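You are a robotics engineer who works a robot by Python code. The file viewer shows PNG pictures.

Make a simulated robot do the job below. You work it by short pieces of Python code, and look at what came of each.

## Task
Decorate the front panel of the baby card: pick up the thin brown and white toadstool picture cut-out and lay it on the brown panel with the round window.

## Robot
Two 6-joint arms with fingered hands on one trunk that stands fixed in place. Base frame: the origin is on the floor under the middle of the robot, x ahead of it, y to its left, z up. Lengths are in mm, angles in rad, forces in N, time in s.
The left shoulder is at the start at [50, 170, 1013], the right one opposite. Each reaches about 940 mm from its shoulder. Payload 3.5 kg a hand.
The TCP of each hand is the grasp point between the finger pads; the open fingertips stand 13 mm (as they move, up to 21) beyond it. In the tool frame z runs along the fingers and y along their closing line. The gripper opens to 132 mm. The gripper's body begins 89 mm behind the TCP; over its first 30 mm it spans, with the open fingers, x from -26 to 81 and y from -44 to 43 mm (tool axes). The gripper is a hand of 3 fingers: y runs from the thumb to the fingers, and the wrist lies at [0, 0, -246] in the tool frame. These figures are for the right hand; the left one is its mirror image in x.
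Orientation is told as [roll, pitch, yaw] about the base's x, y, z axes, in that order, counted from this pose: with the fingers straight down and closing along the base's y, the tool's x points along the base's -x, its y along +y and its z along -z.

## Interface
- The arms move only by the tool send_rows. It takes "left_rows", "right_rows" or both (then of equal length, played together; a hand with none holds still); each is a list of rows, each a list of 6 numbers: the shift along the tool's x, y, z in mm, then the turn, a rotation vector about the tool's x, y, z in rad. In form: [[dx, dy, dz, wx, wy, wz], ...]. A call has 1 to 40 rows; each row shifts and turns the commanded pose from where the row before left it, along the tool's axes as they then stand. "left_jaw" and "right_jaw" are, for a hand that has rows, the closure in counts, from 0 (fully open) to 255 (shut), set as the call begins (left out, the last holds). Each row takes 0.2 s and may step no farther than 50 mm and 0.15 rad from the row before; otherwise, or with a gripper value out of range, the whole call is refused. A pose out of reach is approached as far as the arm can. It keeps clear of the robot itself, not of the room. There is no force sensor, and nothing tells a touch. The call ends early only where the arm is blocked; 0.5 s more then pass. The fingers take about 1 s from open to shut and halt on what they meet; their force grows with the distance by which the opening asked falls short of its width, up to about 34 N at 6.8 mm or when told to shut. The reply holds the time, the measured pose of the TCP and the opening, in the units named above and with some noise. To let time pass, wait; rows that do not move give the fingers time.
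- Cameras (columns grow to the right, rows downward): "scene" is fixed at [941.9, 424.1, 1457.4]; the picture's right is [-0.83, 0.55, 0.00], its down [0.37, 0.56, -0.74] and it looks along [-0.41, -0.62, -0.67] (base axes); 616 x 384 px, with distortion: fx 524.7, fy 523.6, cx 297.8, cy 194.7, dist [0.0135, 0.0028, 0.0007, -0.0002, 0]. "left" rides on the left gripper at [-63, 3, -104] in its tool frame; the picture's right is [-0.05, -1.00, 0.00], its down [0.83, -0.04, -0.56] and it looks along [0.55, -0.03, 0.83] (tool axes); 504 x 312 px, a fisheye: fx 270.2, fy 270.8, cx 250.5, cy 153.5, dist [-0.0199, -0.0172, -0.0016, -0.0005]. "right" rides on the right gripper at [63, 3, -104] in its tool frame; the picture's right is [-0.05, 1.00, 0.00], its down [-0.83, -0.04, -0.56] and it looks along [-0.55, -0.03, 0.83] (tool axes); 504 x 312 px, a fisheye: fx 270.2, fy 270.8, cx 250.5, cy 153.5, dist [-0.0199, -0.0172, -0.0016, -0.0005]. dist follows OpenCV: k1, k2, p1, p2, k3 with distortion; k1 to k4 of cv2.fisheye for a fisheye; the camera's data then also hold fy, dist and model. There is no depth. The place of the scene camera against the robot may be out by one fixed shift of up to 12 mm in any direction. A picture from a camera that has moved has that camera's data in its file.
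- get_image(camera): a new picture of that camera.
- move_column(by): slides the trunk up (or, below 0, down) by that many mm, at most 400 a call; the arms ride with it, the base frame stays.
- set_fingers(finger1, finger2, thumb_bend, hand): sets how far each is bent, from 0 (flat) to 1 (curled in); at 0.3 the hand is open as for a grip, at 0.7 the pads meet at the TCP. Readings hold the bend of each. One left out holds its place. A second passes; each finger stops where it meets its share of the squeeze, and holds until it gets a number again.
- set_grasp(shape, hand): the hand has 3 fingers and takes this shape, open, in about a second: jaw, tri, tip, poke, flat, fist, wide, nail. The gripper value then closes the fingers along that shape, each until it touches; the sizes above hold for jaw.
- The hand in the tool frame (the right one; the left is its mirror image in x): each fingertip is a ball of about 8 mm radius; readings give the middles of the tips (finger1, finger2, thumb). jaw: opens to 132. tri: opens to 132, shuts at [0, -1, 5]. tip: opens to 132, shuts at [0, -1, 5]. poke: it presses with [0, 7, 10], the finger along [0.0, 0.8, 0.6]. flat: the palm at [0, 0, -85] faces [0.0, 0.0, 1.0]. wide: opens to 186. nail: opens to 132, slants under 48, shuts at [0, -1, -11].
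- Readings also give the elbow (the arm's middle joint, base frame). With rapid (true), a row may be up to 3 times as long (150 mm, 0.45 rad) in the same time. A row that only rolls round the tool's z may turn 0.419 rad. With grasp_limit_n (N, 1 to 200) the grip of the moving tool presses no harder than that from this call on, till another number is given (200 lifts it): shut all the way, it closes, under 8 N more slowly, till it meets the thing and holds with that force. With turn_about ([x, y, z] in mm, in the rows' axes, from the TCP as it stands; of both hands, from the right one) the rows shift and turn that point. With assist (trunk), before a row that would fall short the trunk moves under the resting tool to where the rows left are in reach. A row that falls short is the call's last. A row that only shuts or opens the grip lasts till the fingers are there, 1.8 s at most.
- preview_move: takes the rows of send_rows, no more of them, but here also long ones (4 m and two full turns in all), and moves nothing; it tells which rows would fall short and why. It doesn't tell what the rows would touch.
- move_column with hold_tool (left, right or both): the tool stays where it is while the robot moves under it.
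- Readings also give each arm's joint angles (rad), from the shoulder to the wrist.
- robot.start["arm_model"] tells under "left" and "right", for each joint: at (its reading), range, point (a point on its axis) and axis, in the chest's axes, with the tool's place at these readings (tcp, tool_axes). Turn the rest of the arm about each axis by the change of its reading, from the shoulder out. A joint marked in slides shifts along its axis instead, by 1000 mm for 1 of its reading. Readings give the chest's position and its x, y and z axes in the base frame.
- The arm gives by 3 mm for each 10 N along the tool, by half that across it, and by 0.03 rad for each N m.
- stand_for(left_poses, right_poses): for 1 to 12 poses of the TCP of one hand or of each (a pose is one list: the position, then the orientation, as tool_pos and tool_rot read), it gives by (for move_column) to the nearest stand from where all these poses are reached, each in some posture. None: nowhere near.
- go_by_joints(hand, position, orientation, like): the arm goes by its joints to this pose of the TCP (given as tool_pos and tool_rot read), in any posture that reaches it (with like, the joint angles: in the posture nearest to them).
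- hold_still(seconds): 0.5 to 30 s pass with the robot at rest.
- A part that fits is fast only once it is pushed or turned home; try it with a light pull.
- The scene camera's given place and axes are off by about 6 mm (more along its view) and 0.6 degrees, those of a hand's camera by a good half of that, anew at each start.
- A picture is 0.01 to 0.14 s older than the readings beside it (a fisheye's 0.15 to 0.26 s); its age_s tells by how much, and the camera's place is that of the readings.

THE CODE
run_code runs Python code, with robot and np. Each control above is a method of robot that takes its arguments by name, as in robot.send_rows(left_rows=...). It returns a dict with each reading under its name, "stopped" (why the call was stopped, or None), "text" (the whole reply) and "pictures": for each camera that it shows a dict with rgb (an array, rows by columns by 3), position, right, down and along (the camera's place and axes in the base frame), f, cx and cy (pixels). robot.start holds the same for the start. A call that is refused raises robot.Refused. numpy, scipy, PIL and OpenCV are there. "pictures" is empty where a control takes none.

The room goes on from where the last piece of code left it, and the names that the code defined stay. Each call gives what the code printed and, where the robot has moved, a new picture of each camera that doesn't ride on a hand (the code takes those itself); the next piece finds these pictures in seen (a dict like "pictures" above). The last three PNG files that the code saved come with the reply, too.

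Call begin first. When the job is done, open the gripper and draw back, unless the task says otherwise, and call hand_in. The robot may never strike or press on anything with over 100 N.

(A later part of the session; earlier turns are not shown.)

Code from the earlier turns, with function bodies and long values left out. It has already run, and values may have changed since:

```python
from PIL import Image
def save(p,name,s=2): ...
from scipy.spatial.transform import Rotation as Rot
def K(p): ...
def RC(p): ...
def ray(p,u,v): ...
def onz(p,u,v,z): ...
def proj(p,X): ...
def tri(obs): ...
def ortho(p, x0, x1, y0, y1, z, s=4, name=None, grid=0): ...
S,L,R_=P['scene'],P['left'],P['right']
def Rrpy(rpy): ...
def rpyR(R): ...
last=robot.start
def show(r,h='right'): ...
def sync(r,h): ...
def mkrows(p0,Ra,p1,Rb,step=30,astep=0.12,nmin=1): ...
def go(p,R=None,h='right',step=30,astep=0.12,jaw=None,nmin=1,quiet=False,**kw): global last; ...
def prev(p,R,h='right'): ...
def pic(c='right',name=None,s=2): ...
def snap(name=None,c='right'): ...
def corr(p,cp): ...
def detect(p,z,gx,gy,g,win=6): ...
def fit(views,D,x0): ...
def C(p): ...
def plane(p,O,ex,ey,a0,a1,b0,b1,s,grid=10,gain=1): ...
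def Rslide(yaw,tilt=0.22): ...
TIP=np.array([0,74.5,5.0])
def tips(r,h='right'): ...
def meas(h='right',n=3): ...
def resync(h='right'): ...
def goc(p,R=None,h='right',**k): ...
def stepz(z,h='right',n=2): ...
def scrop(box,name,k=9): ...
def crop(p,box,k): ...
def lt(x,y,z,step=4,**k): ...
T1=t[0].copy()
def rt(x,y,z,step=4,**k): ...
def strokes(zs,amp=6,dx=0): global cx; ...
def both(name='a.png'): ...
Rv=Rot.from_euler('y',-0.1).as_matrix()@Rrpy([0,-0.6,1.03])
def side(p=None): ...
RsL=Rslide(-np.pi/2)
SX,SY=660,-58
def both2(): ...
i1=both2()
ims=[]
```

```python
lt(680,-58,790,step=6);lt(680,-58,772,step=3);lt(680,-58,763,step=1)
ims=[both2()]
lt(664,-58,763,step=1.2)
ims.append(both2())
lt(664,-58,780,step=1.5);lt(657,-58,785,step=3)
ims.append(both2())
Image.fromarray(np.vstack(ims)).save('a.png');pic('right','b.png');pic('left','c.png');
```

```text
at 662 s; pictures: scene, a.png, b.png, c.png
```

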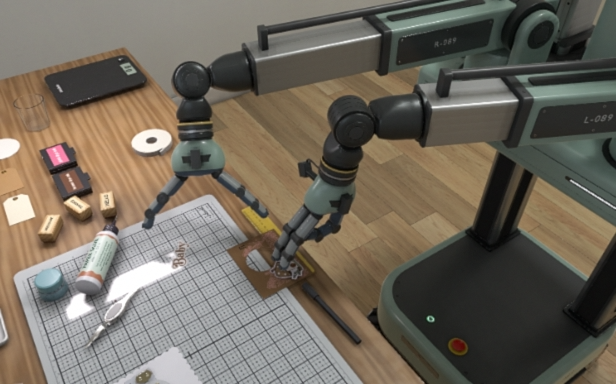

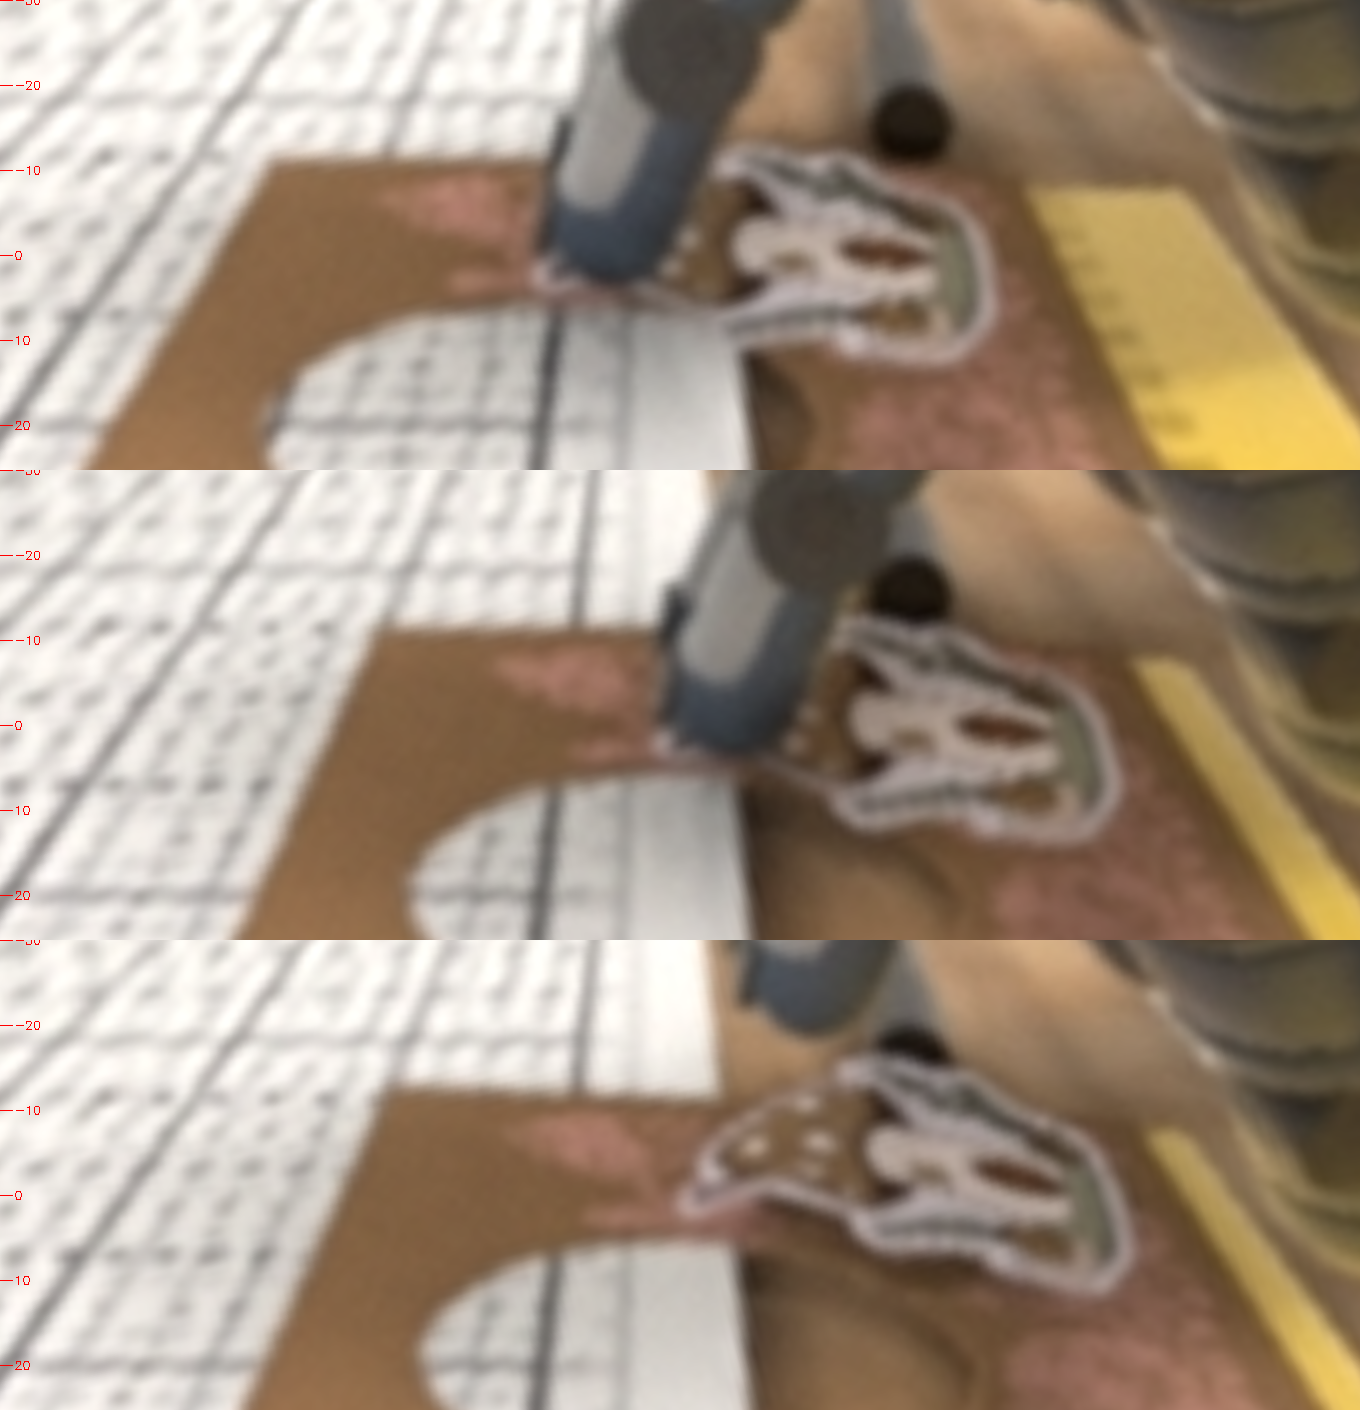

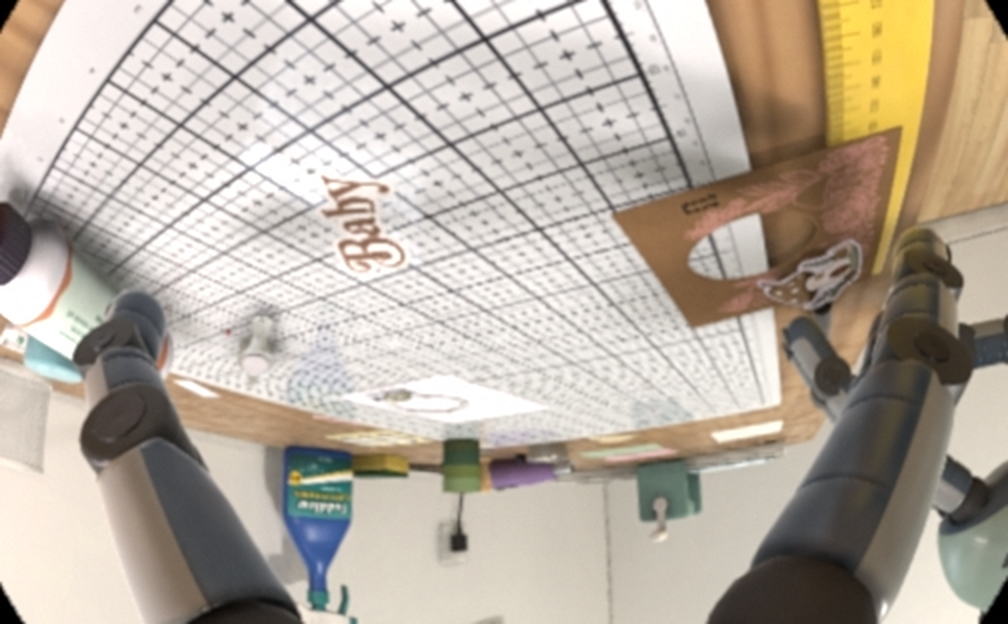

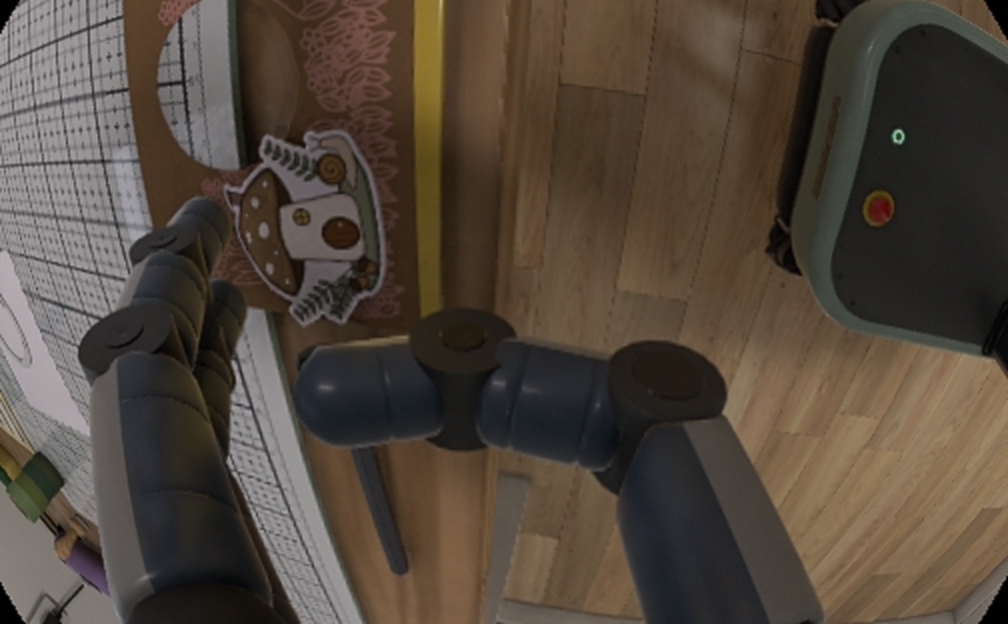

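```python
lt(658,-58,771,step=3);lt(658,-58,760,step=1.2)
ims=[both2()]
lt(658,-58,755.5,step=1);ims.append(both2());show(last,'left')
pic('right','b.png')
lt(658,-58,778,step=1.5);lt(658,-58,795,step=5)
ims.append(both2())
Image.fromarray(np.vstack(ims)).save('a.png');
```

```text
t 667.7 stop None pos [583.4, -58.9, 747.2] rot [0.233, -0.004, -1.567] w 48.3 bend [0.28, 0.28, 1.0] tips [[-11.8, 76.1, 3.6], [11.7, 75.8, 4.1], [-0.1, 28.5, -35.5]]
at 673 s; pictures: scene, b.png, a.png
```

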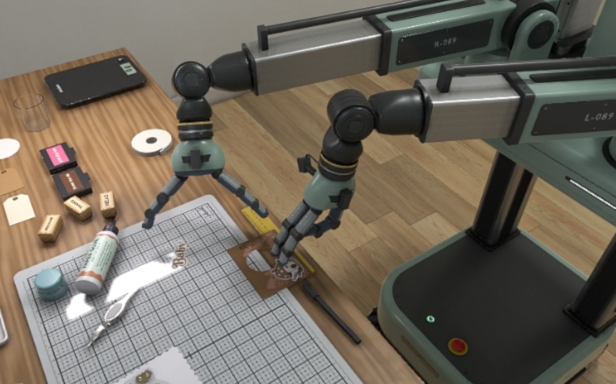

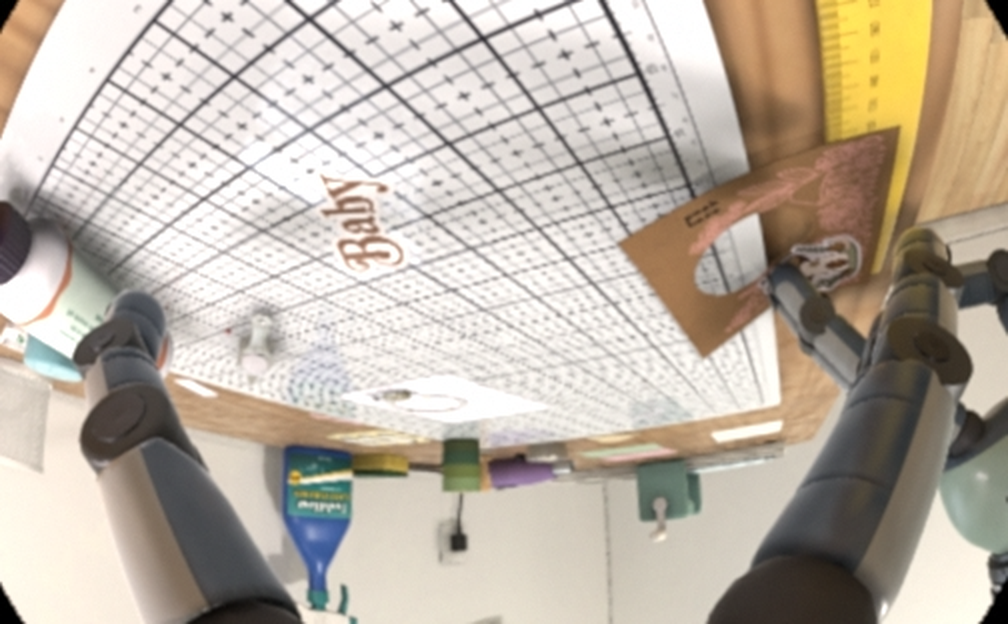

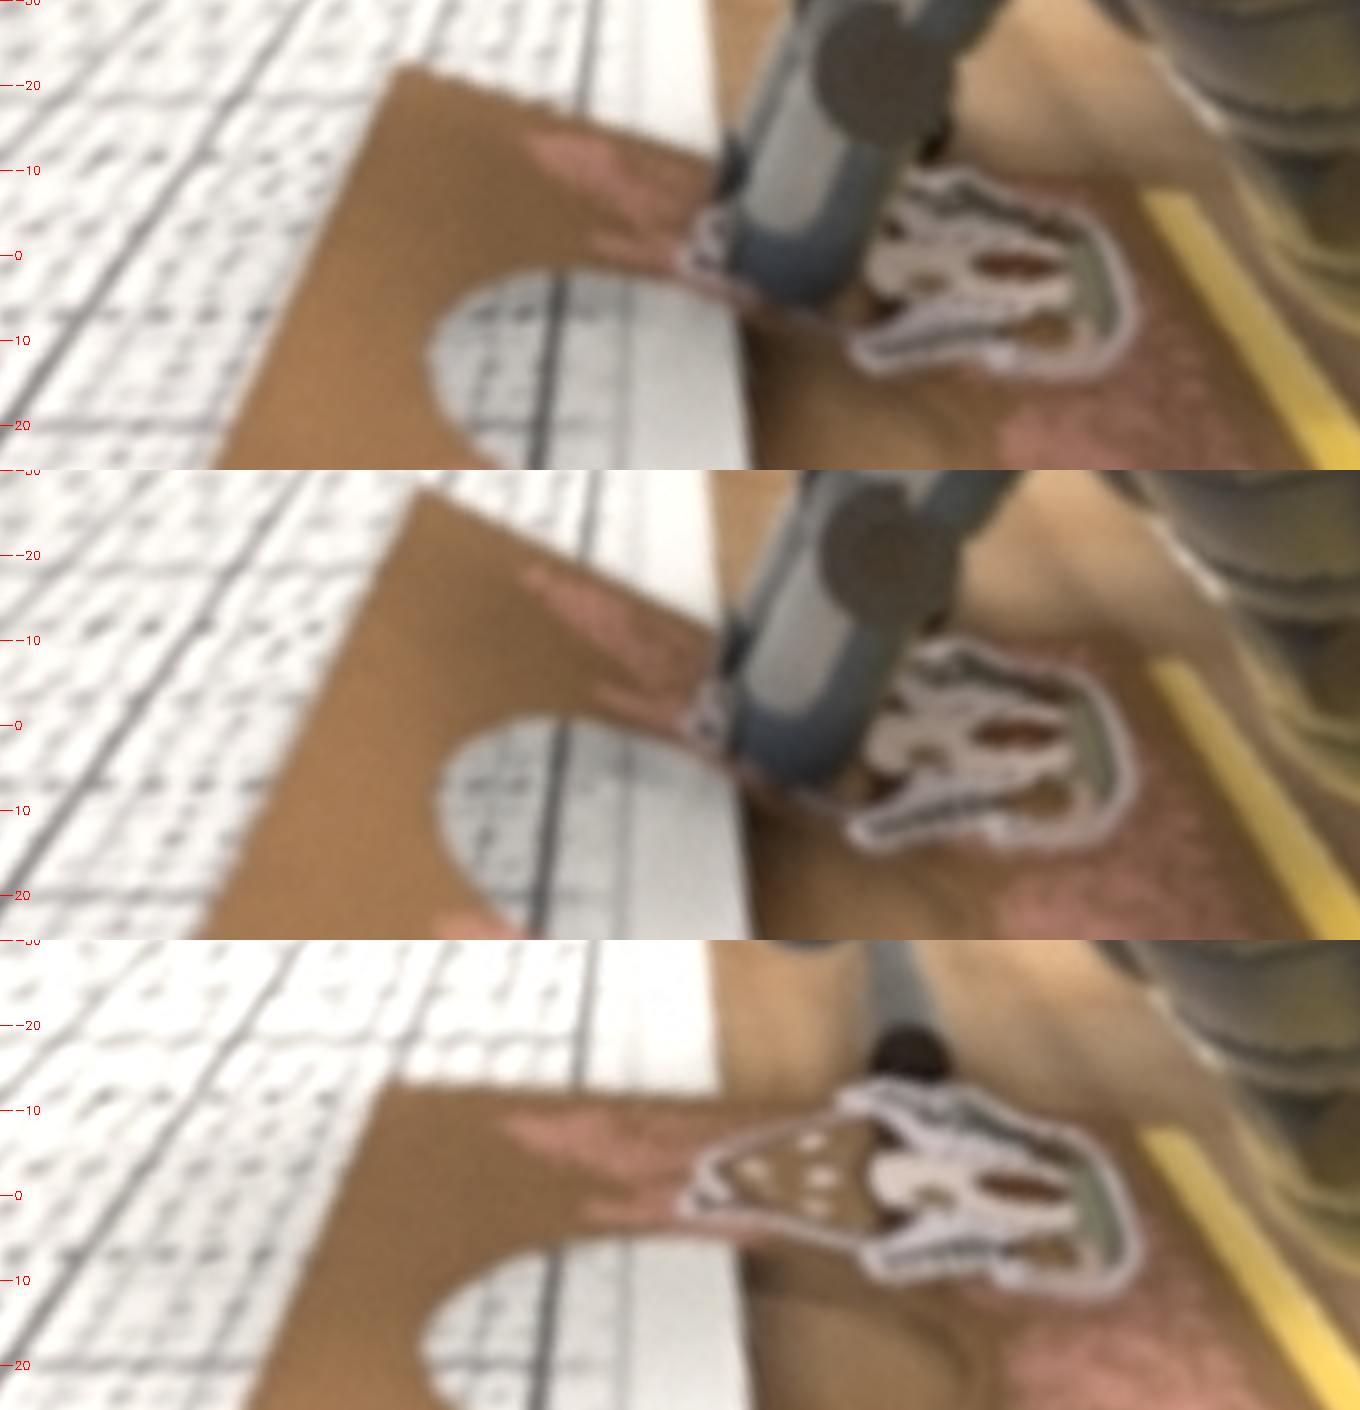

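```python
lt(687,-52,790,step=6);lt(687,-52,770,step=3);lt(687,-52,761.5,step=1)
lt(700,-52,761.5,step=0.8)
lt(700,-52,775,step=1.5);lt(680,-56,795,step=5);lt(657,-58,790,step=5)
Image.fromarray(both2()).save('a.png');pic('left','c.png');
```

```text
at 688 s; pictures: scene, a.png, c.png
```

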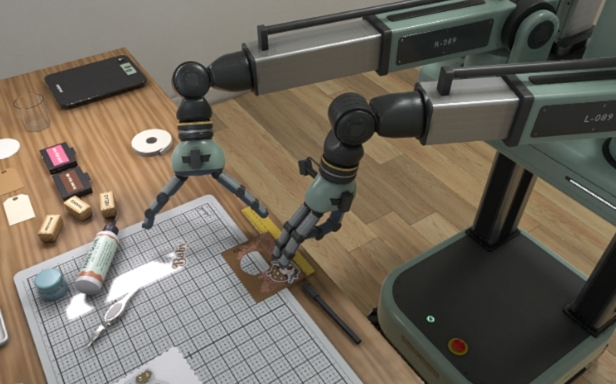

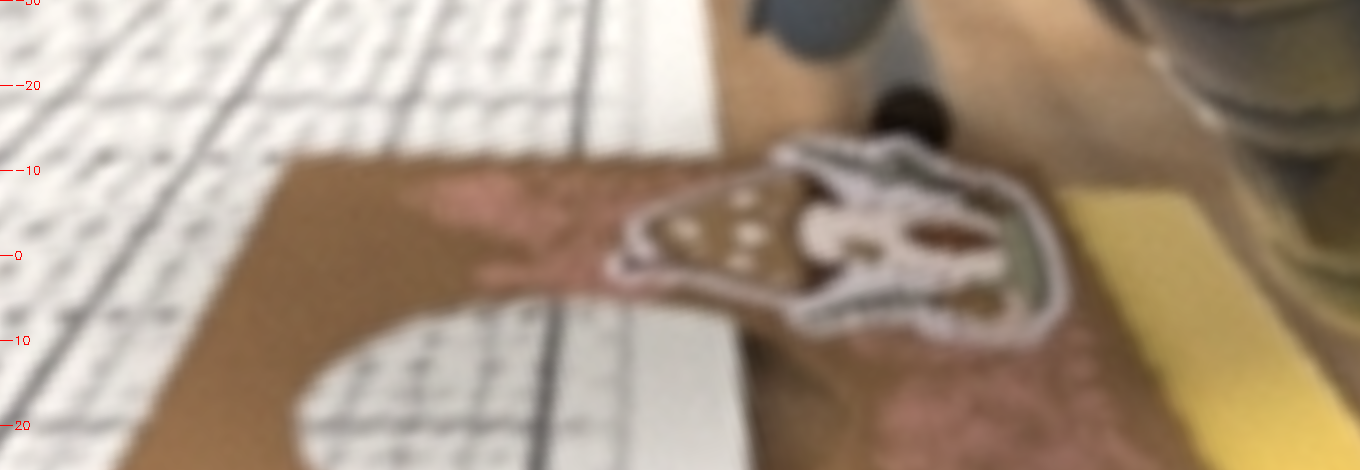

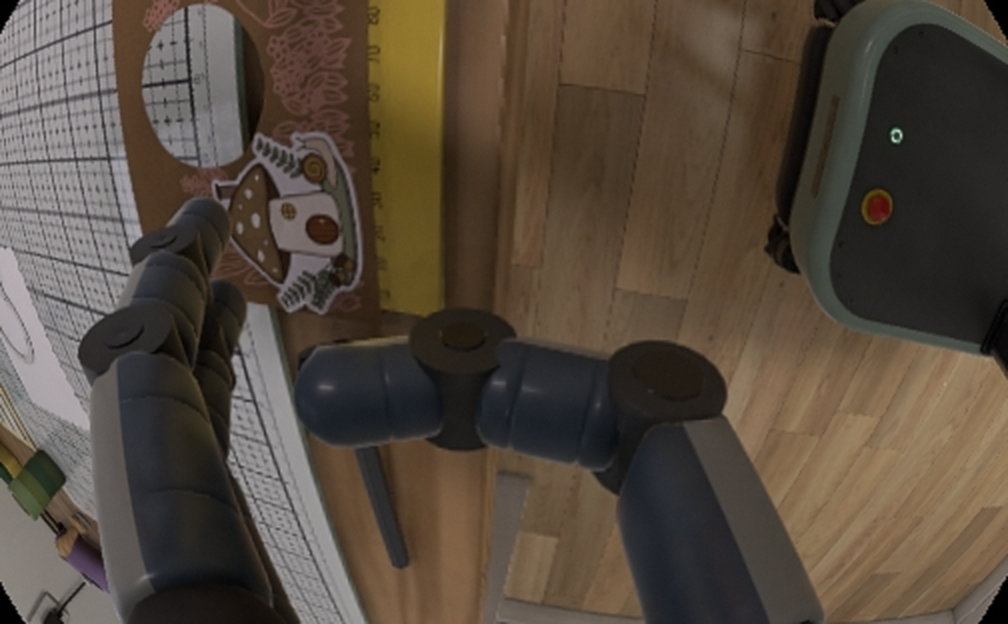

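```python
lt(670,-58,780,step=5);lt(670,-58,770,step=3);lt(670,-58,762,step=1)
lt(679,-58,762,step=1)
lt(679,-58,776,step=1.5);lt(658,-58,778,step=4)
ims=[both2()]
lt(658,-58,770,step=3);lt(658,-58,754,step=1.2);ims.append(both2());show(last,'left')
lt(658,-58,775,step=1.5);lt(658,-58,795,step=5)
ims.append(both2())
Image.fromarray(np.vstack(ims)).save('a.png');
```

```text
t 702.5 stop None pos [582.1, -59.4, 747.6] rot [0.236, -0.003, -1.57] w 48.1 bend [0.29, 0.29, 1.0] tips [[-11.9, 74.7, 4.7], [12.5, 74.9, 4.3], [-0.1, 28.5, -35.5]]
at 708 s; pictures: scene, a.png
```

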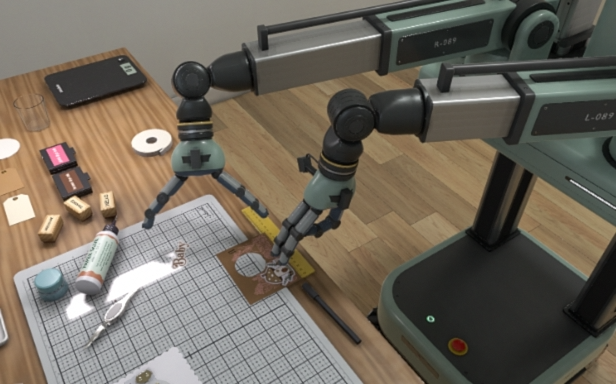

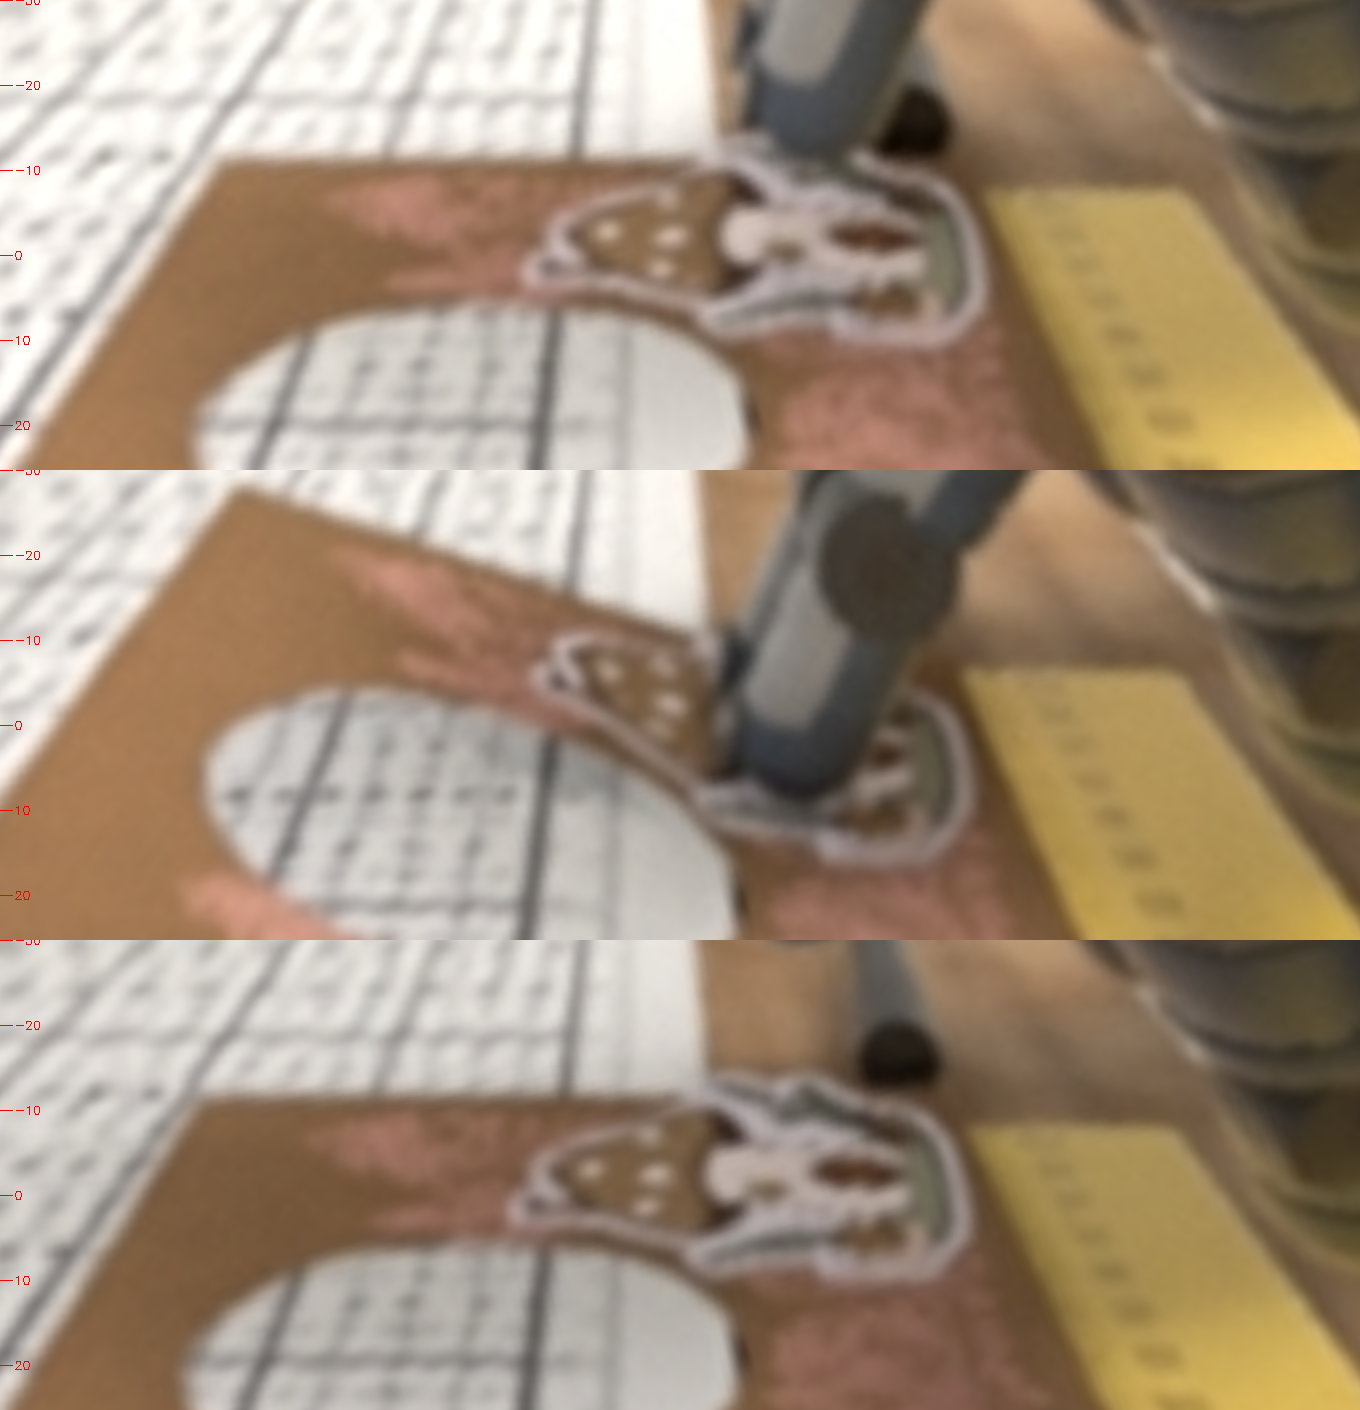

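```python
lt(674,-58,785,step=5);lt(674,-58,770,step=3);lt(674,-58,762,step=1)
lt(722,-58,762,step=2)
lt(722,-58,775,step=1.5);lt(755,-30,830,step=10)
q=snap('a.png','left')
ortho(q,620,800,-130,40,756.8,s=5,grid=10,name='b.png');
```

```text
at 722 s; pictures: scene, a.png, b.png
```

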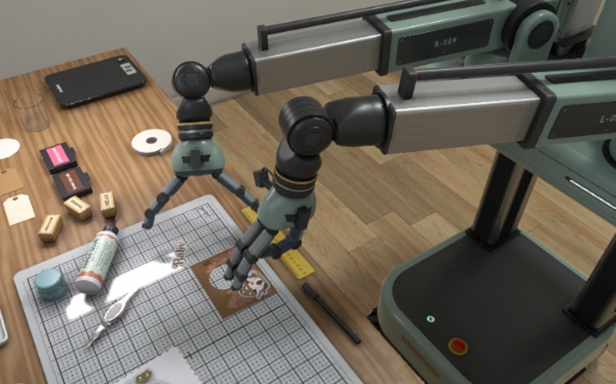

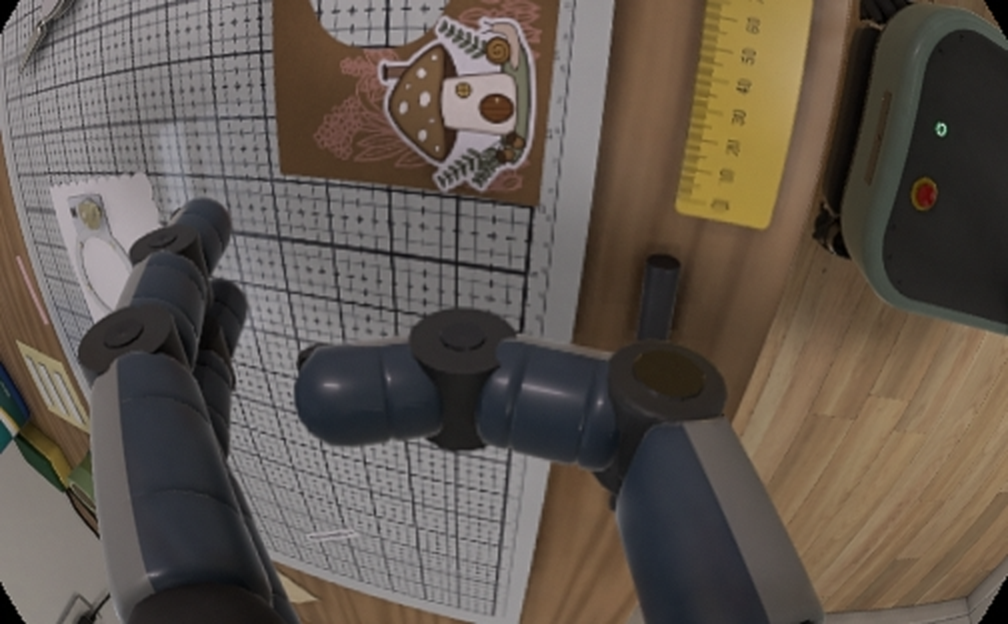

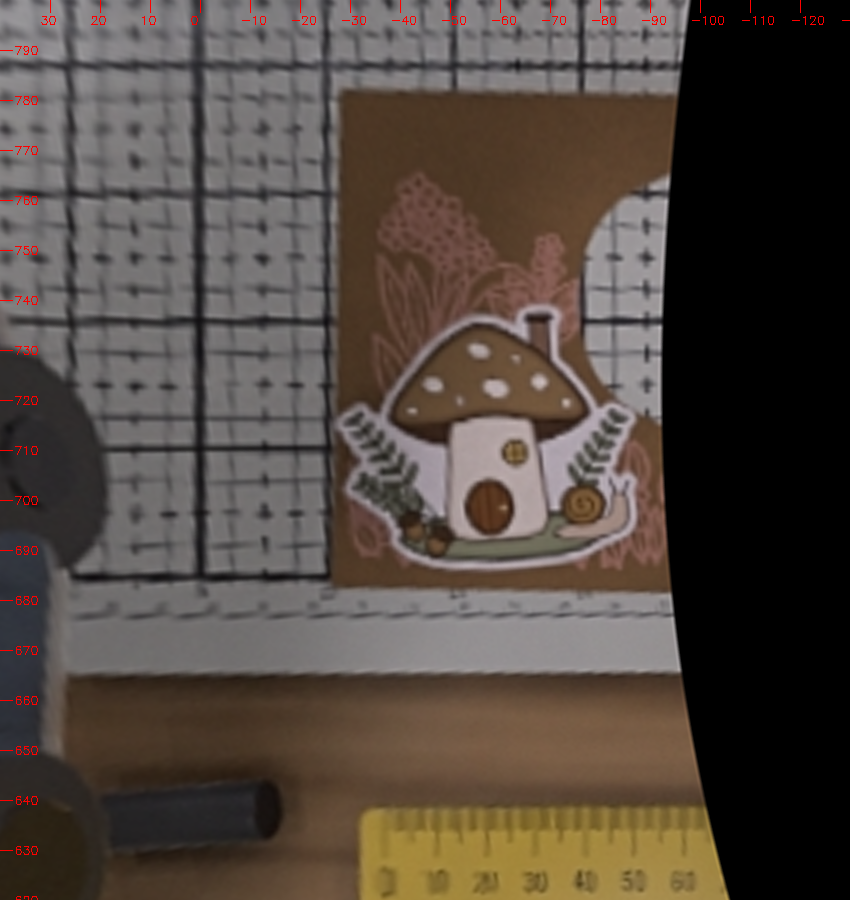

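```python
r=robot.set_fingers(thumb_bend=1.0,hand='right');robot.hold_still(seconds=2.5)
HX,HY=699,-139
t1=prev(np.array([HX,HY,805])-Rv@T1,Rv);t2=prev(np.array([HX,HY,759])-Rv@T1,Rv);print(t1,t2)
assert 'every row' in t1 and 'every row' in t2
rt(HX,HY,805,step=15)
goc(np.array([HX,HY,772])-Rv@T1,Rv,step=8)
lt(712,-58,800,step=10)
goc(np.array([712,-58,774])-RsL@TIP,RsL,'left',step=8)
rt(HX,HY,764,step=2);rt(HX,HY,759.5,step=1)
lt(712,-58,767,step=2);lt(712,-58,763.3,step=1)
lt(715,-63,763.3,step=1)
lt(715,-63,775,step=1.5)
rt(HX,HY,768,step=2);rt(HX,HY,810,step=8)
lt(755,-30,830,step=10)
q=snap('a.png','left')
ortho(q,620,800,-130,40,756.8,s=5,grid=10,name='b.png');
```

```text
every row is in reach
right fingertips at the last pose, as now bent (base frame): [[698.0, -140.0, 805.0], [707.0, -123.0, 820.0], [831.0, -190.0, 803.0]] every row is in reach
right fingertips at the last pose, as now bent (base frame): [[698.0, -140.0, 759.0], [706.0, -123.0, 774.0], [831.0, -190.0, 757.0]]
at [ 797.9 -178.   777.2] [-0.107 -0.646  1.093] tips [[699.6, -140.0, 772.3], [708.7, -123.0, 787.2], [761.2, -179.5, 801.5]] w 63.9
at [638.9 -57.7 762.5] [ 0.217 -0.002 -1.577] tips [[712.3, -69.9, 773.6], [713.0, -45.5, 773.8], [659.1, -57.8, 803.3]] w 47.7
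at 754 s; pictures: scene, a.png, b.png
```

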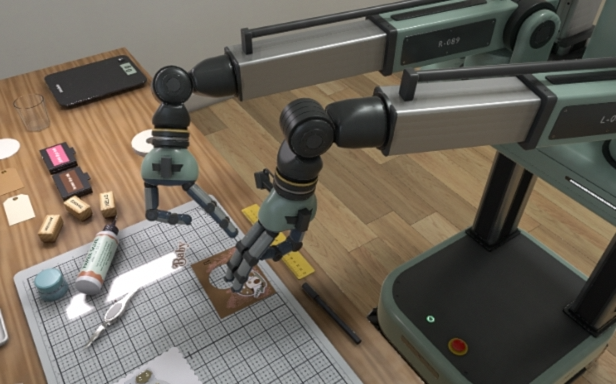

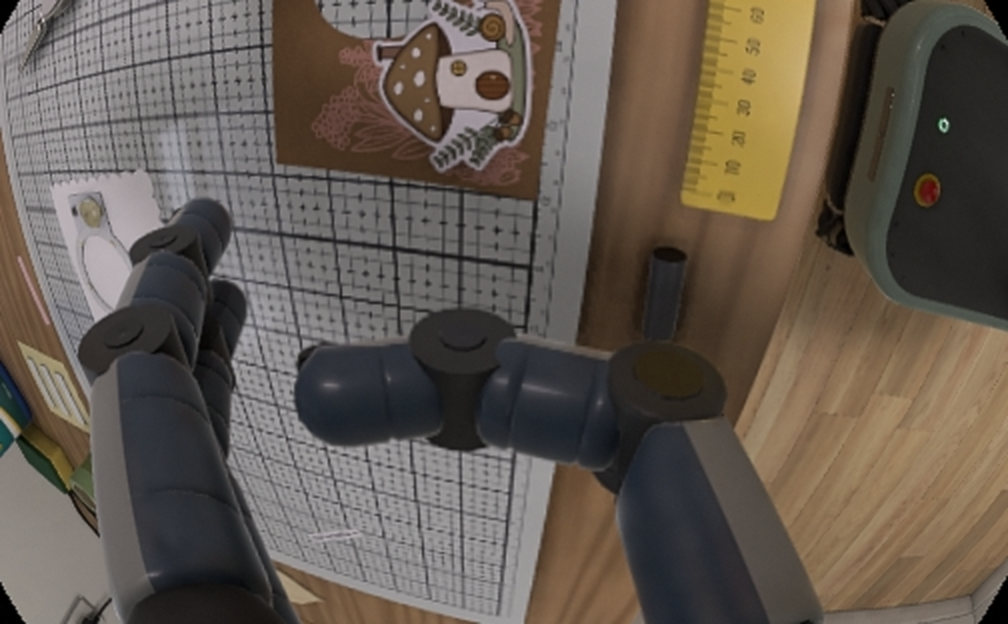

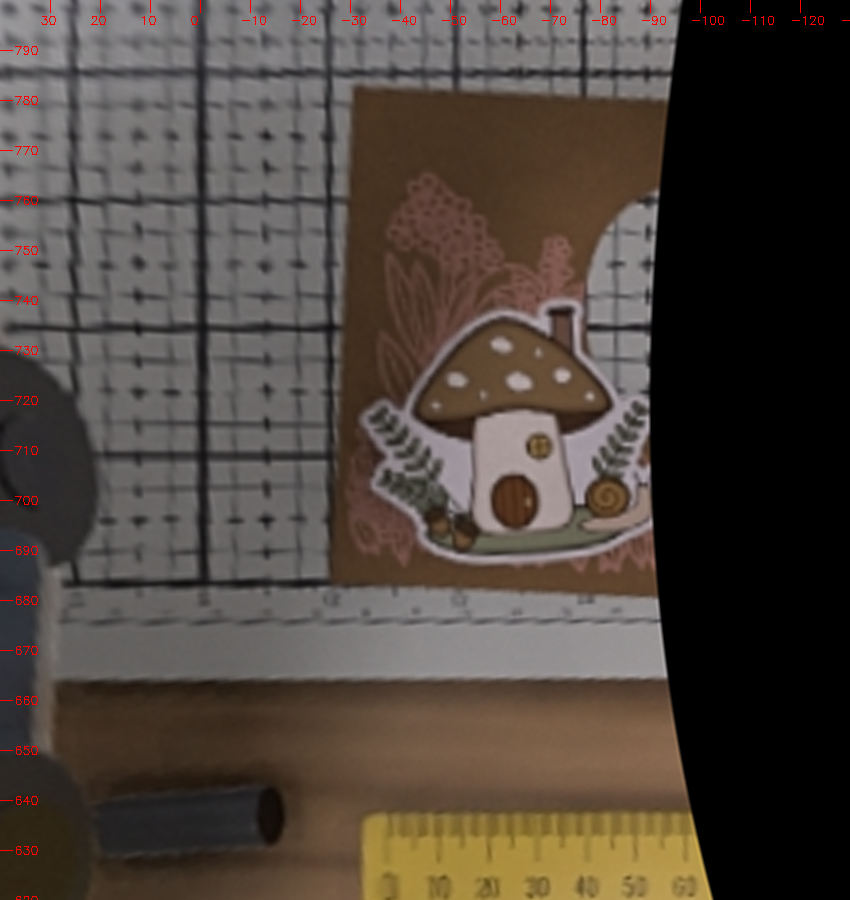

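```python
go([640,-260,900],Rrpy([0,-0.3,0.6]),step=25)
lt(715.5,-62,800,step=10);lt(715.5,-62,770,step=5);lt(715.5,-62,761.8,step=1)
lt(720,-25,761.8,step=2)
RsL=Rslide(-np.pi/2+0.148)
lt(752.5,19,761.8,step=2,astep=0.01)
lt(752.5,19,775,step=1.5);lt(780,45,830,step=10)
q=snap('a.png','left')
ortho(q,680,860,-80,90,756.8,s=5,grid=10,name='b.png');
```

```text
t 755.7 stop None pos [641.5, -259.2, 900.4] rot [0.001, -0.301, 0.597] w 63.9 bend [0.0, 0.0, 0.99] tips [[12.0, 104.5, -13.6], [-12.3, 103.5, -14.4], [-0.1, 28.4, -33.6]]
at 775 s; pictures: scene, a.png, b.png
```

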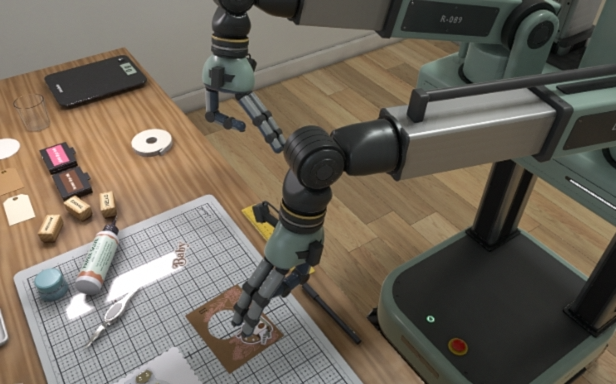

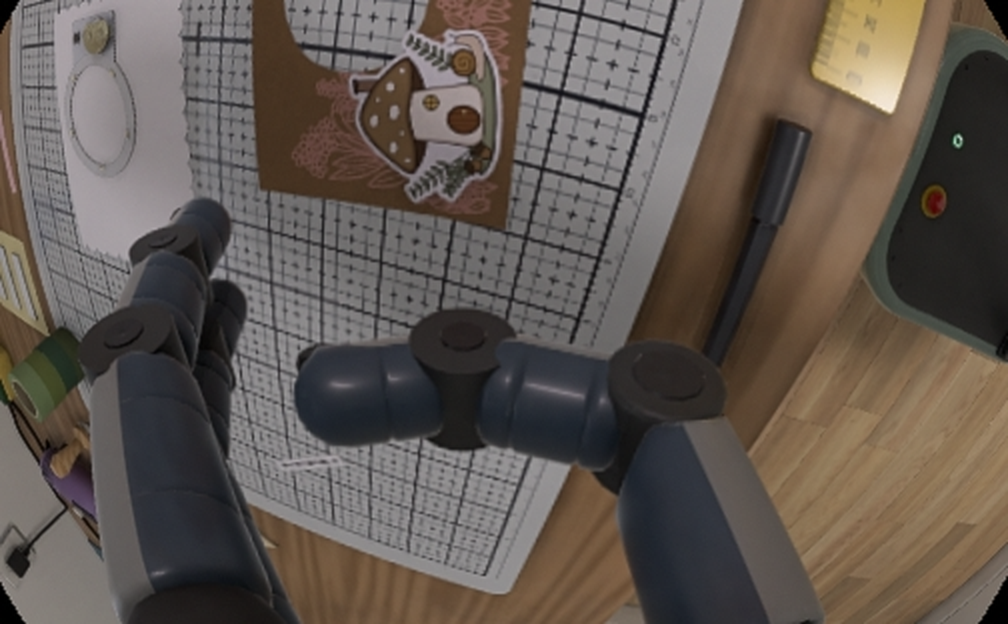

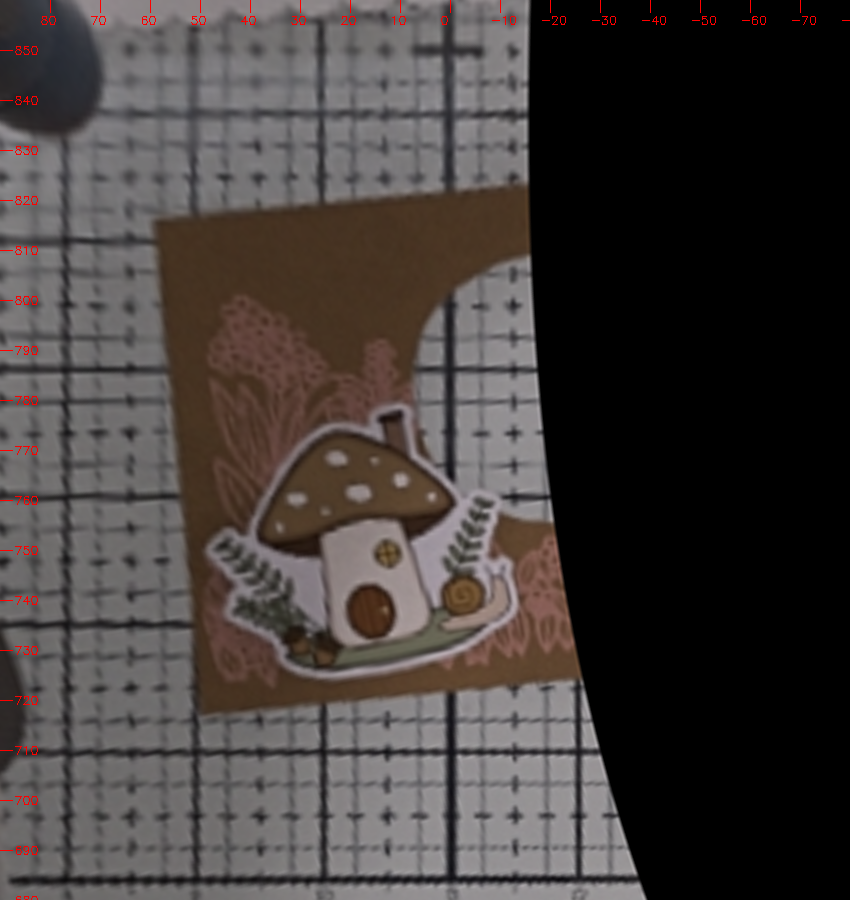

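```python
lt(720,120,900,step=20)
go([560,300,980],[0,0,-0.6],'left')
r=robot.set_grasp(shape='jaw',hand='left')
r=robot.set_grasp(shape='wide',hand='right');robot.hold_still(seconds=2.5);resync('right')
Rv5=Rot.from_euler('y',-0.1).as_matrix()@Rrpy([0,-0.72,1.1])
cam=np.array([752,-115,818.]);P5=cam-Rv5@np.array([63,3,-104]);print(P5)
t1=prev(P5+[-10,-15,35],Rv5);t2=prev(P5,Rv5);print(t1,t2)
if 'every row' in t1 and 'every row' in t2:
    go(P5+[-10,-15,45],Rv5,step=20,quiet=True);go(P5,Rv5,step=8)
    X1=snap('b.png')
    Image.fromarray(plane(C(X1),np.array([751,19,756.5]),np.array([-0.993,-0.12,0]),np.array([0,0,-1.]),-40,40,-25,20,16,grid=5)).save('a.png')
    go(P5+[-15,0,45],Rv5,step=10,quiet=True)
    go([735,10,825],[0,-0.1,0],step=20)
    X2=snap()
    ortho(C(X2),700,850,-90,80,756.8,s=6,grid=10,name='c.png')
```

```text
t 778.8 stop None pos [559.7, 301.3, 976.0] rot [0.0, -0.003, -0.609] w 47.7 bend [0.3, 0.3, 1.0] tips [[-11.7, 73.8, 5.4], [12.5, 74.8, 4.8], [-0.1, 28.5, -35.5]]
[810.64591501 -13.03441485 787.05365776]
every row is in reach
right fingertips at the last pose, as now bent (base frame): [[703.0, 3.0, 813.0], [707.0, 19.0, 830.0], [884.0, -83.0, 842.0]] every row is in reach
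right fingertips at the last pose, as now bent (base frame): [[713.0, 18.0, 778.0], [717.0, 34.0, 795.0], [894.0, -68.0, 808.0]]
t 789.9 stop None pos [809.8, -12.1, 786.9] rot [-0.122, -0.76, 1.186] w 184.9 bend [0.04, 0.03, 0.0] tips [[11.6, 99.6, -10.8], [-12.2, 102.6, -12.1], [-0.3, -101.8, -15.5]]
t 794.7 stop None pos [733.5, 11.5, 825.6] rot [0.003, -0.1, 0.005] w 184.9 bend [0.04, 0.03, 0.0] tips [[11.6, 99.6, -10.8], [-12.2, 102.6, -12.1], [-0.3, -101.8, -15.5]]
at 795 s; pictures: scene, b.png, a.png, c.png
```

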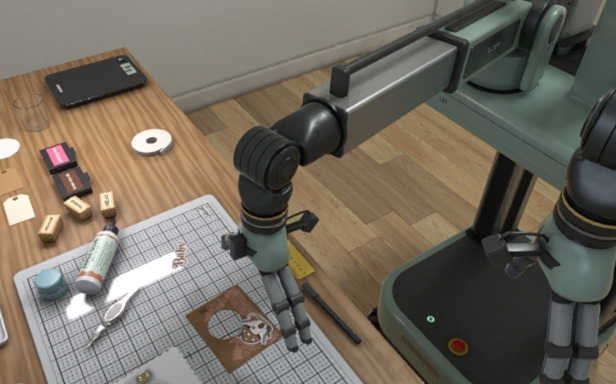

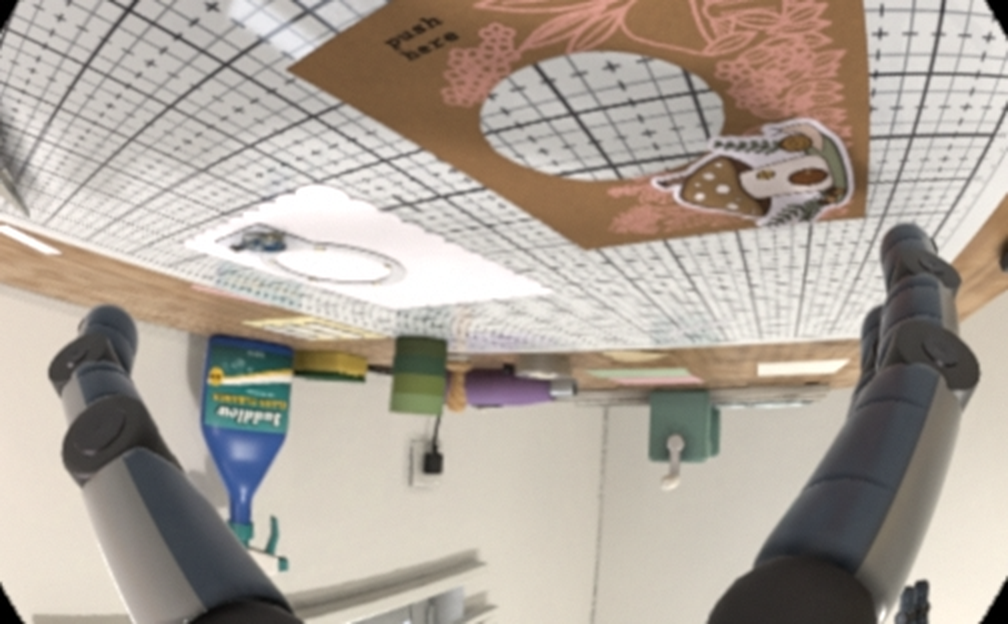

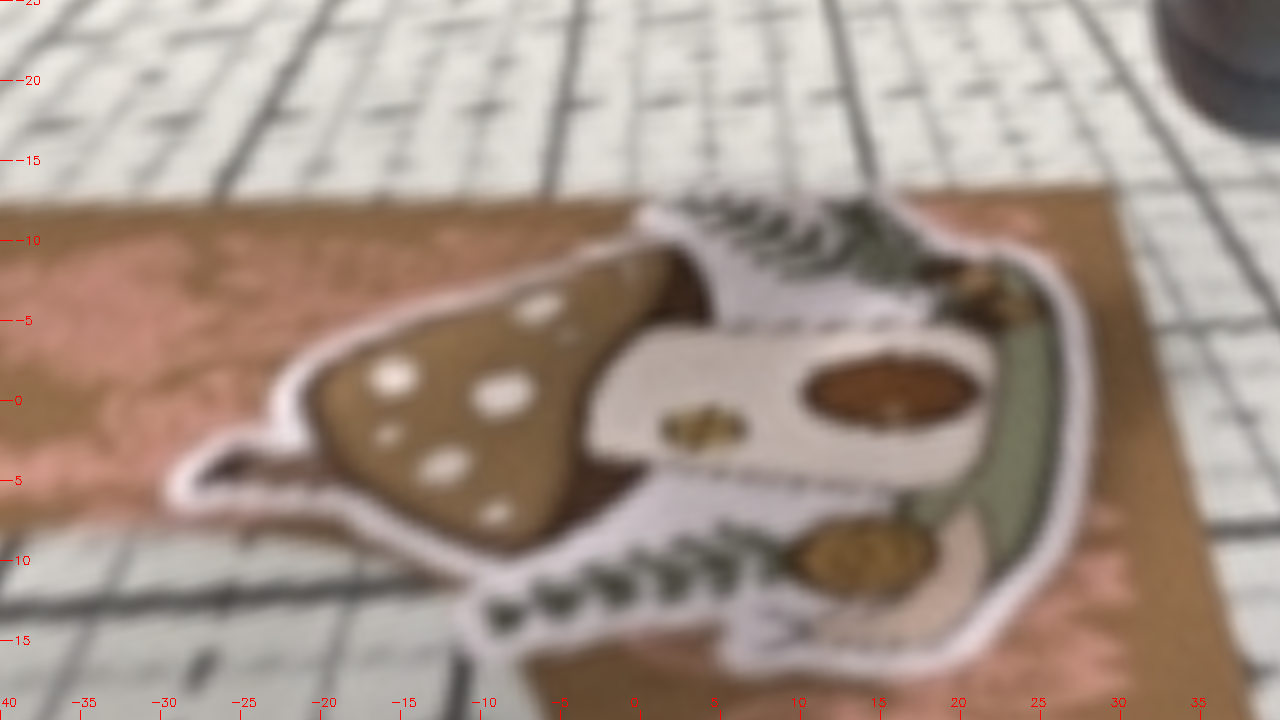

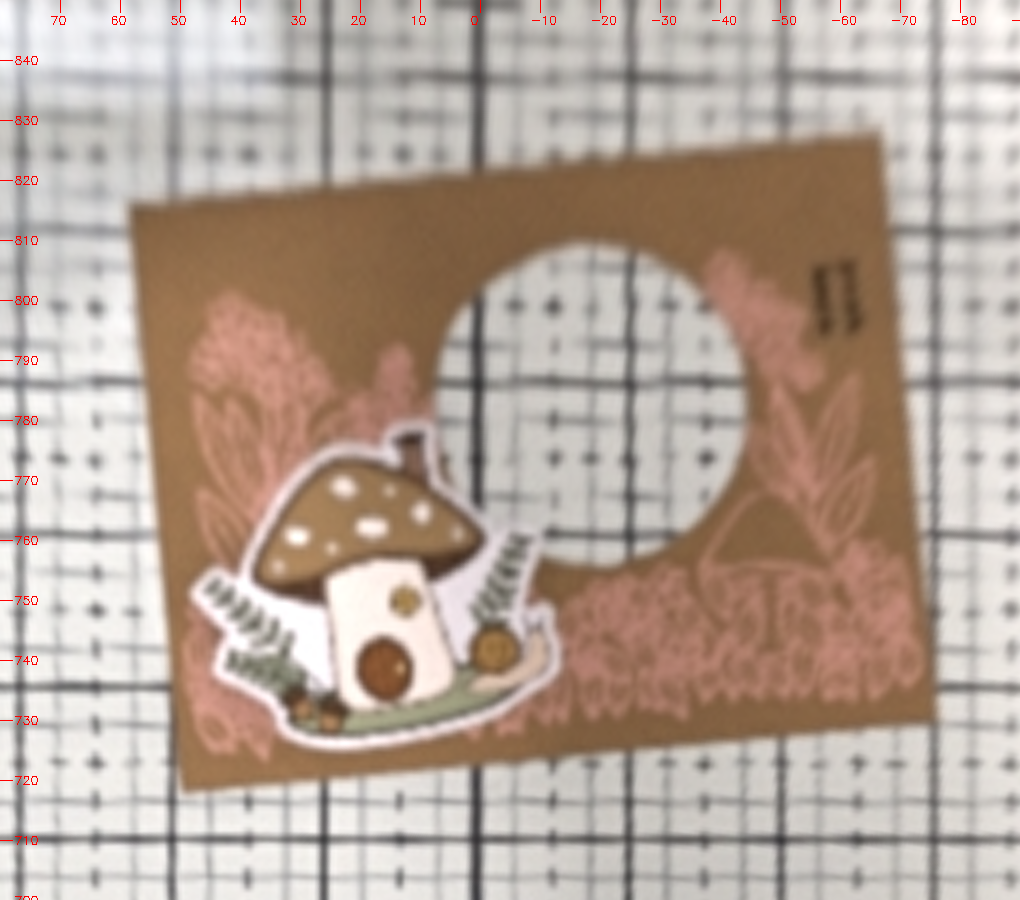

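```python
Image.fromarray(np.hstack([ortho(C(W),710,790,-25,60,756.8,s=8,grid=10) for W in (X1,X2)])).save('a.png')
go([680,-60,920],[0,0,0],step=25,quiet=True)
go([520,-320,990],[0,0,0],step=30,quiet=True)
r=robot.set_grasp(shape='jaw',hand='right')
go([560,260,995],[0,0,0],'left',jaw=0,quiet=True)
r=robot.hold_still(seconds=4);show(r);show(r,'left')
E=pic('scene')
a=np.array(S['rgb']).astype(np.uint8)[30:,:400];b=np.array(E['rgb']).astype(np.uint8)[30:,:400]
im=Image.fromarray(np.hstack([a,b]));im.resize((im.width*2,im.height*2),Image.LANCZOS).save('b.png')
d=np.clip(np.abs(a.astype(float)-b*(a.mean()/b.mean())).max(2)*3,0,255).astype(np.uint8);Image.fromarray(d).resize((800,708)).save('c.png')
```

```text
t 806.3 stop None pos [522.1, -320.1, 988.6] rot [0.001, 0.001, 0.005] w 131.9 bend [0.3, 0.3, 0.26] tips [[12.1, 74.3, 4.6], [-11.3, 74.5, 4.7], [0.3, -74.9, 3.6]]
t 806.3 stop None pos [560.2, 261.7, 992.6] rot [0.004, -0.002, -0.004] w 131.9 bend [0.3, 0.3, 0.3] tips [[-11.7, 73.8, 5.4], [12.3, 73.7, 5.0], [0.3, -75.0, 4.0]]
at 806 s; pictures: scene, a.png, b.png, c.png
```

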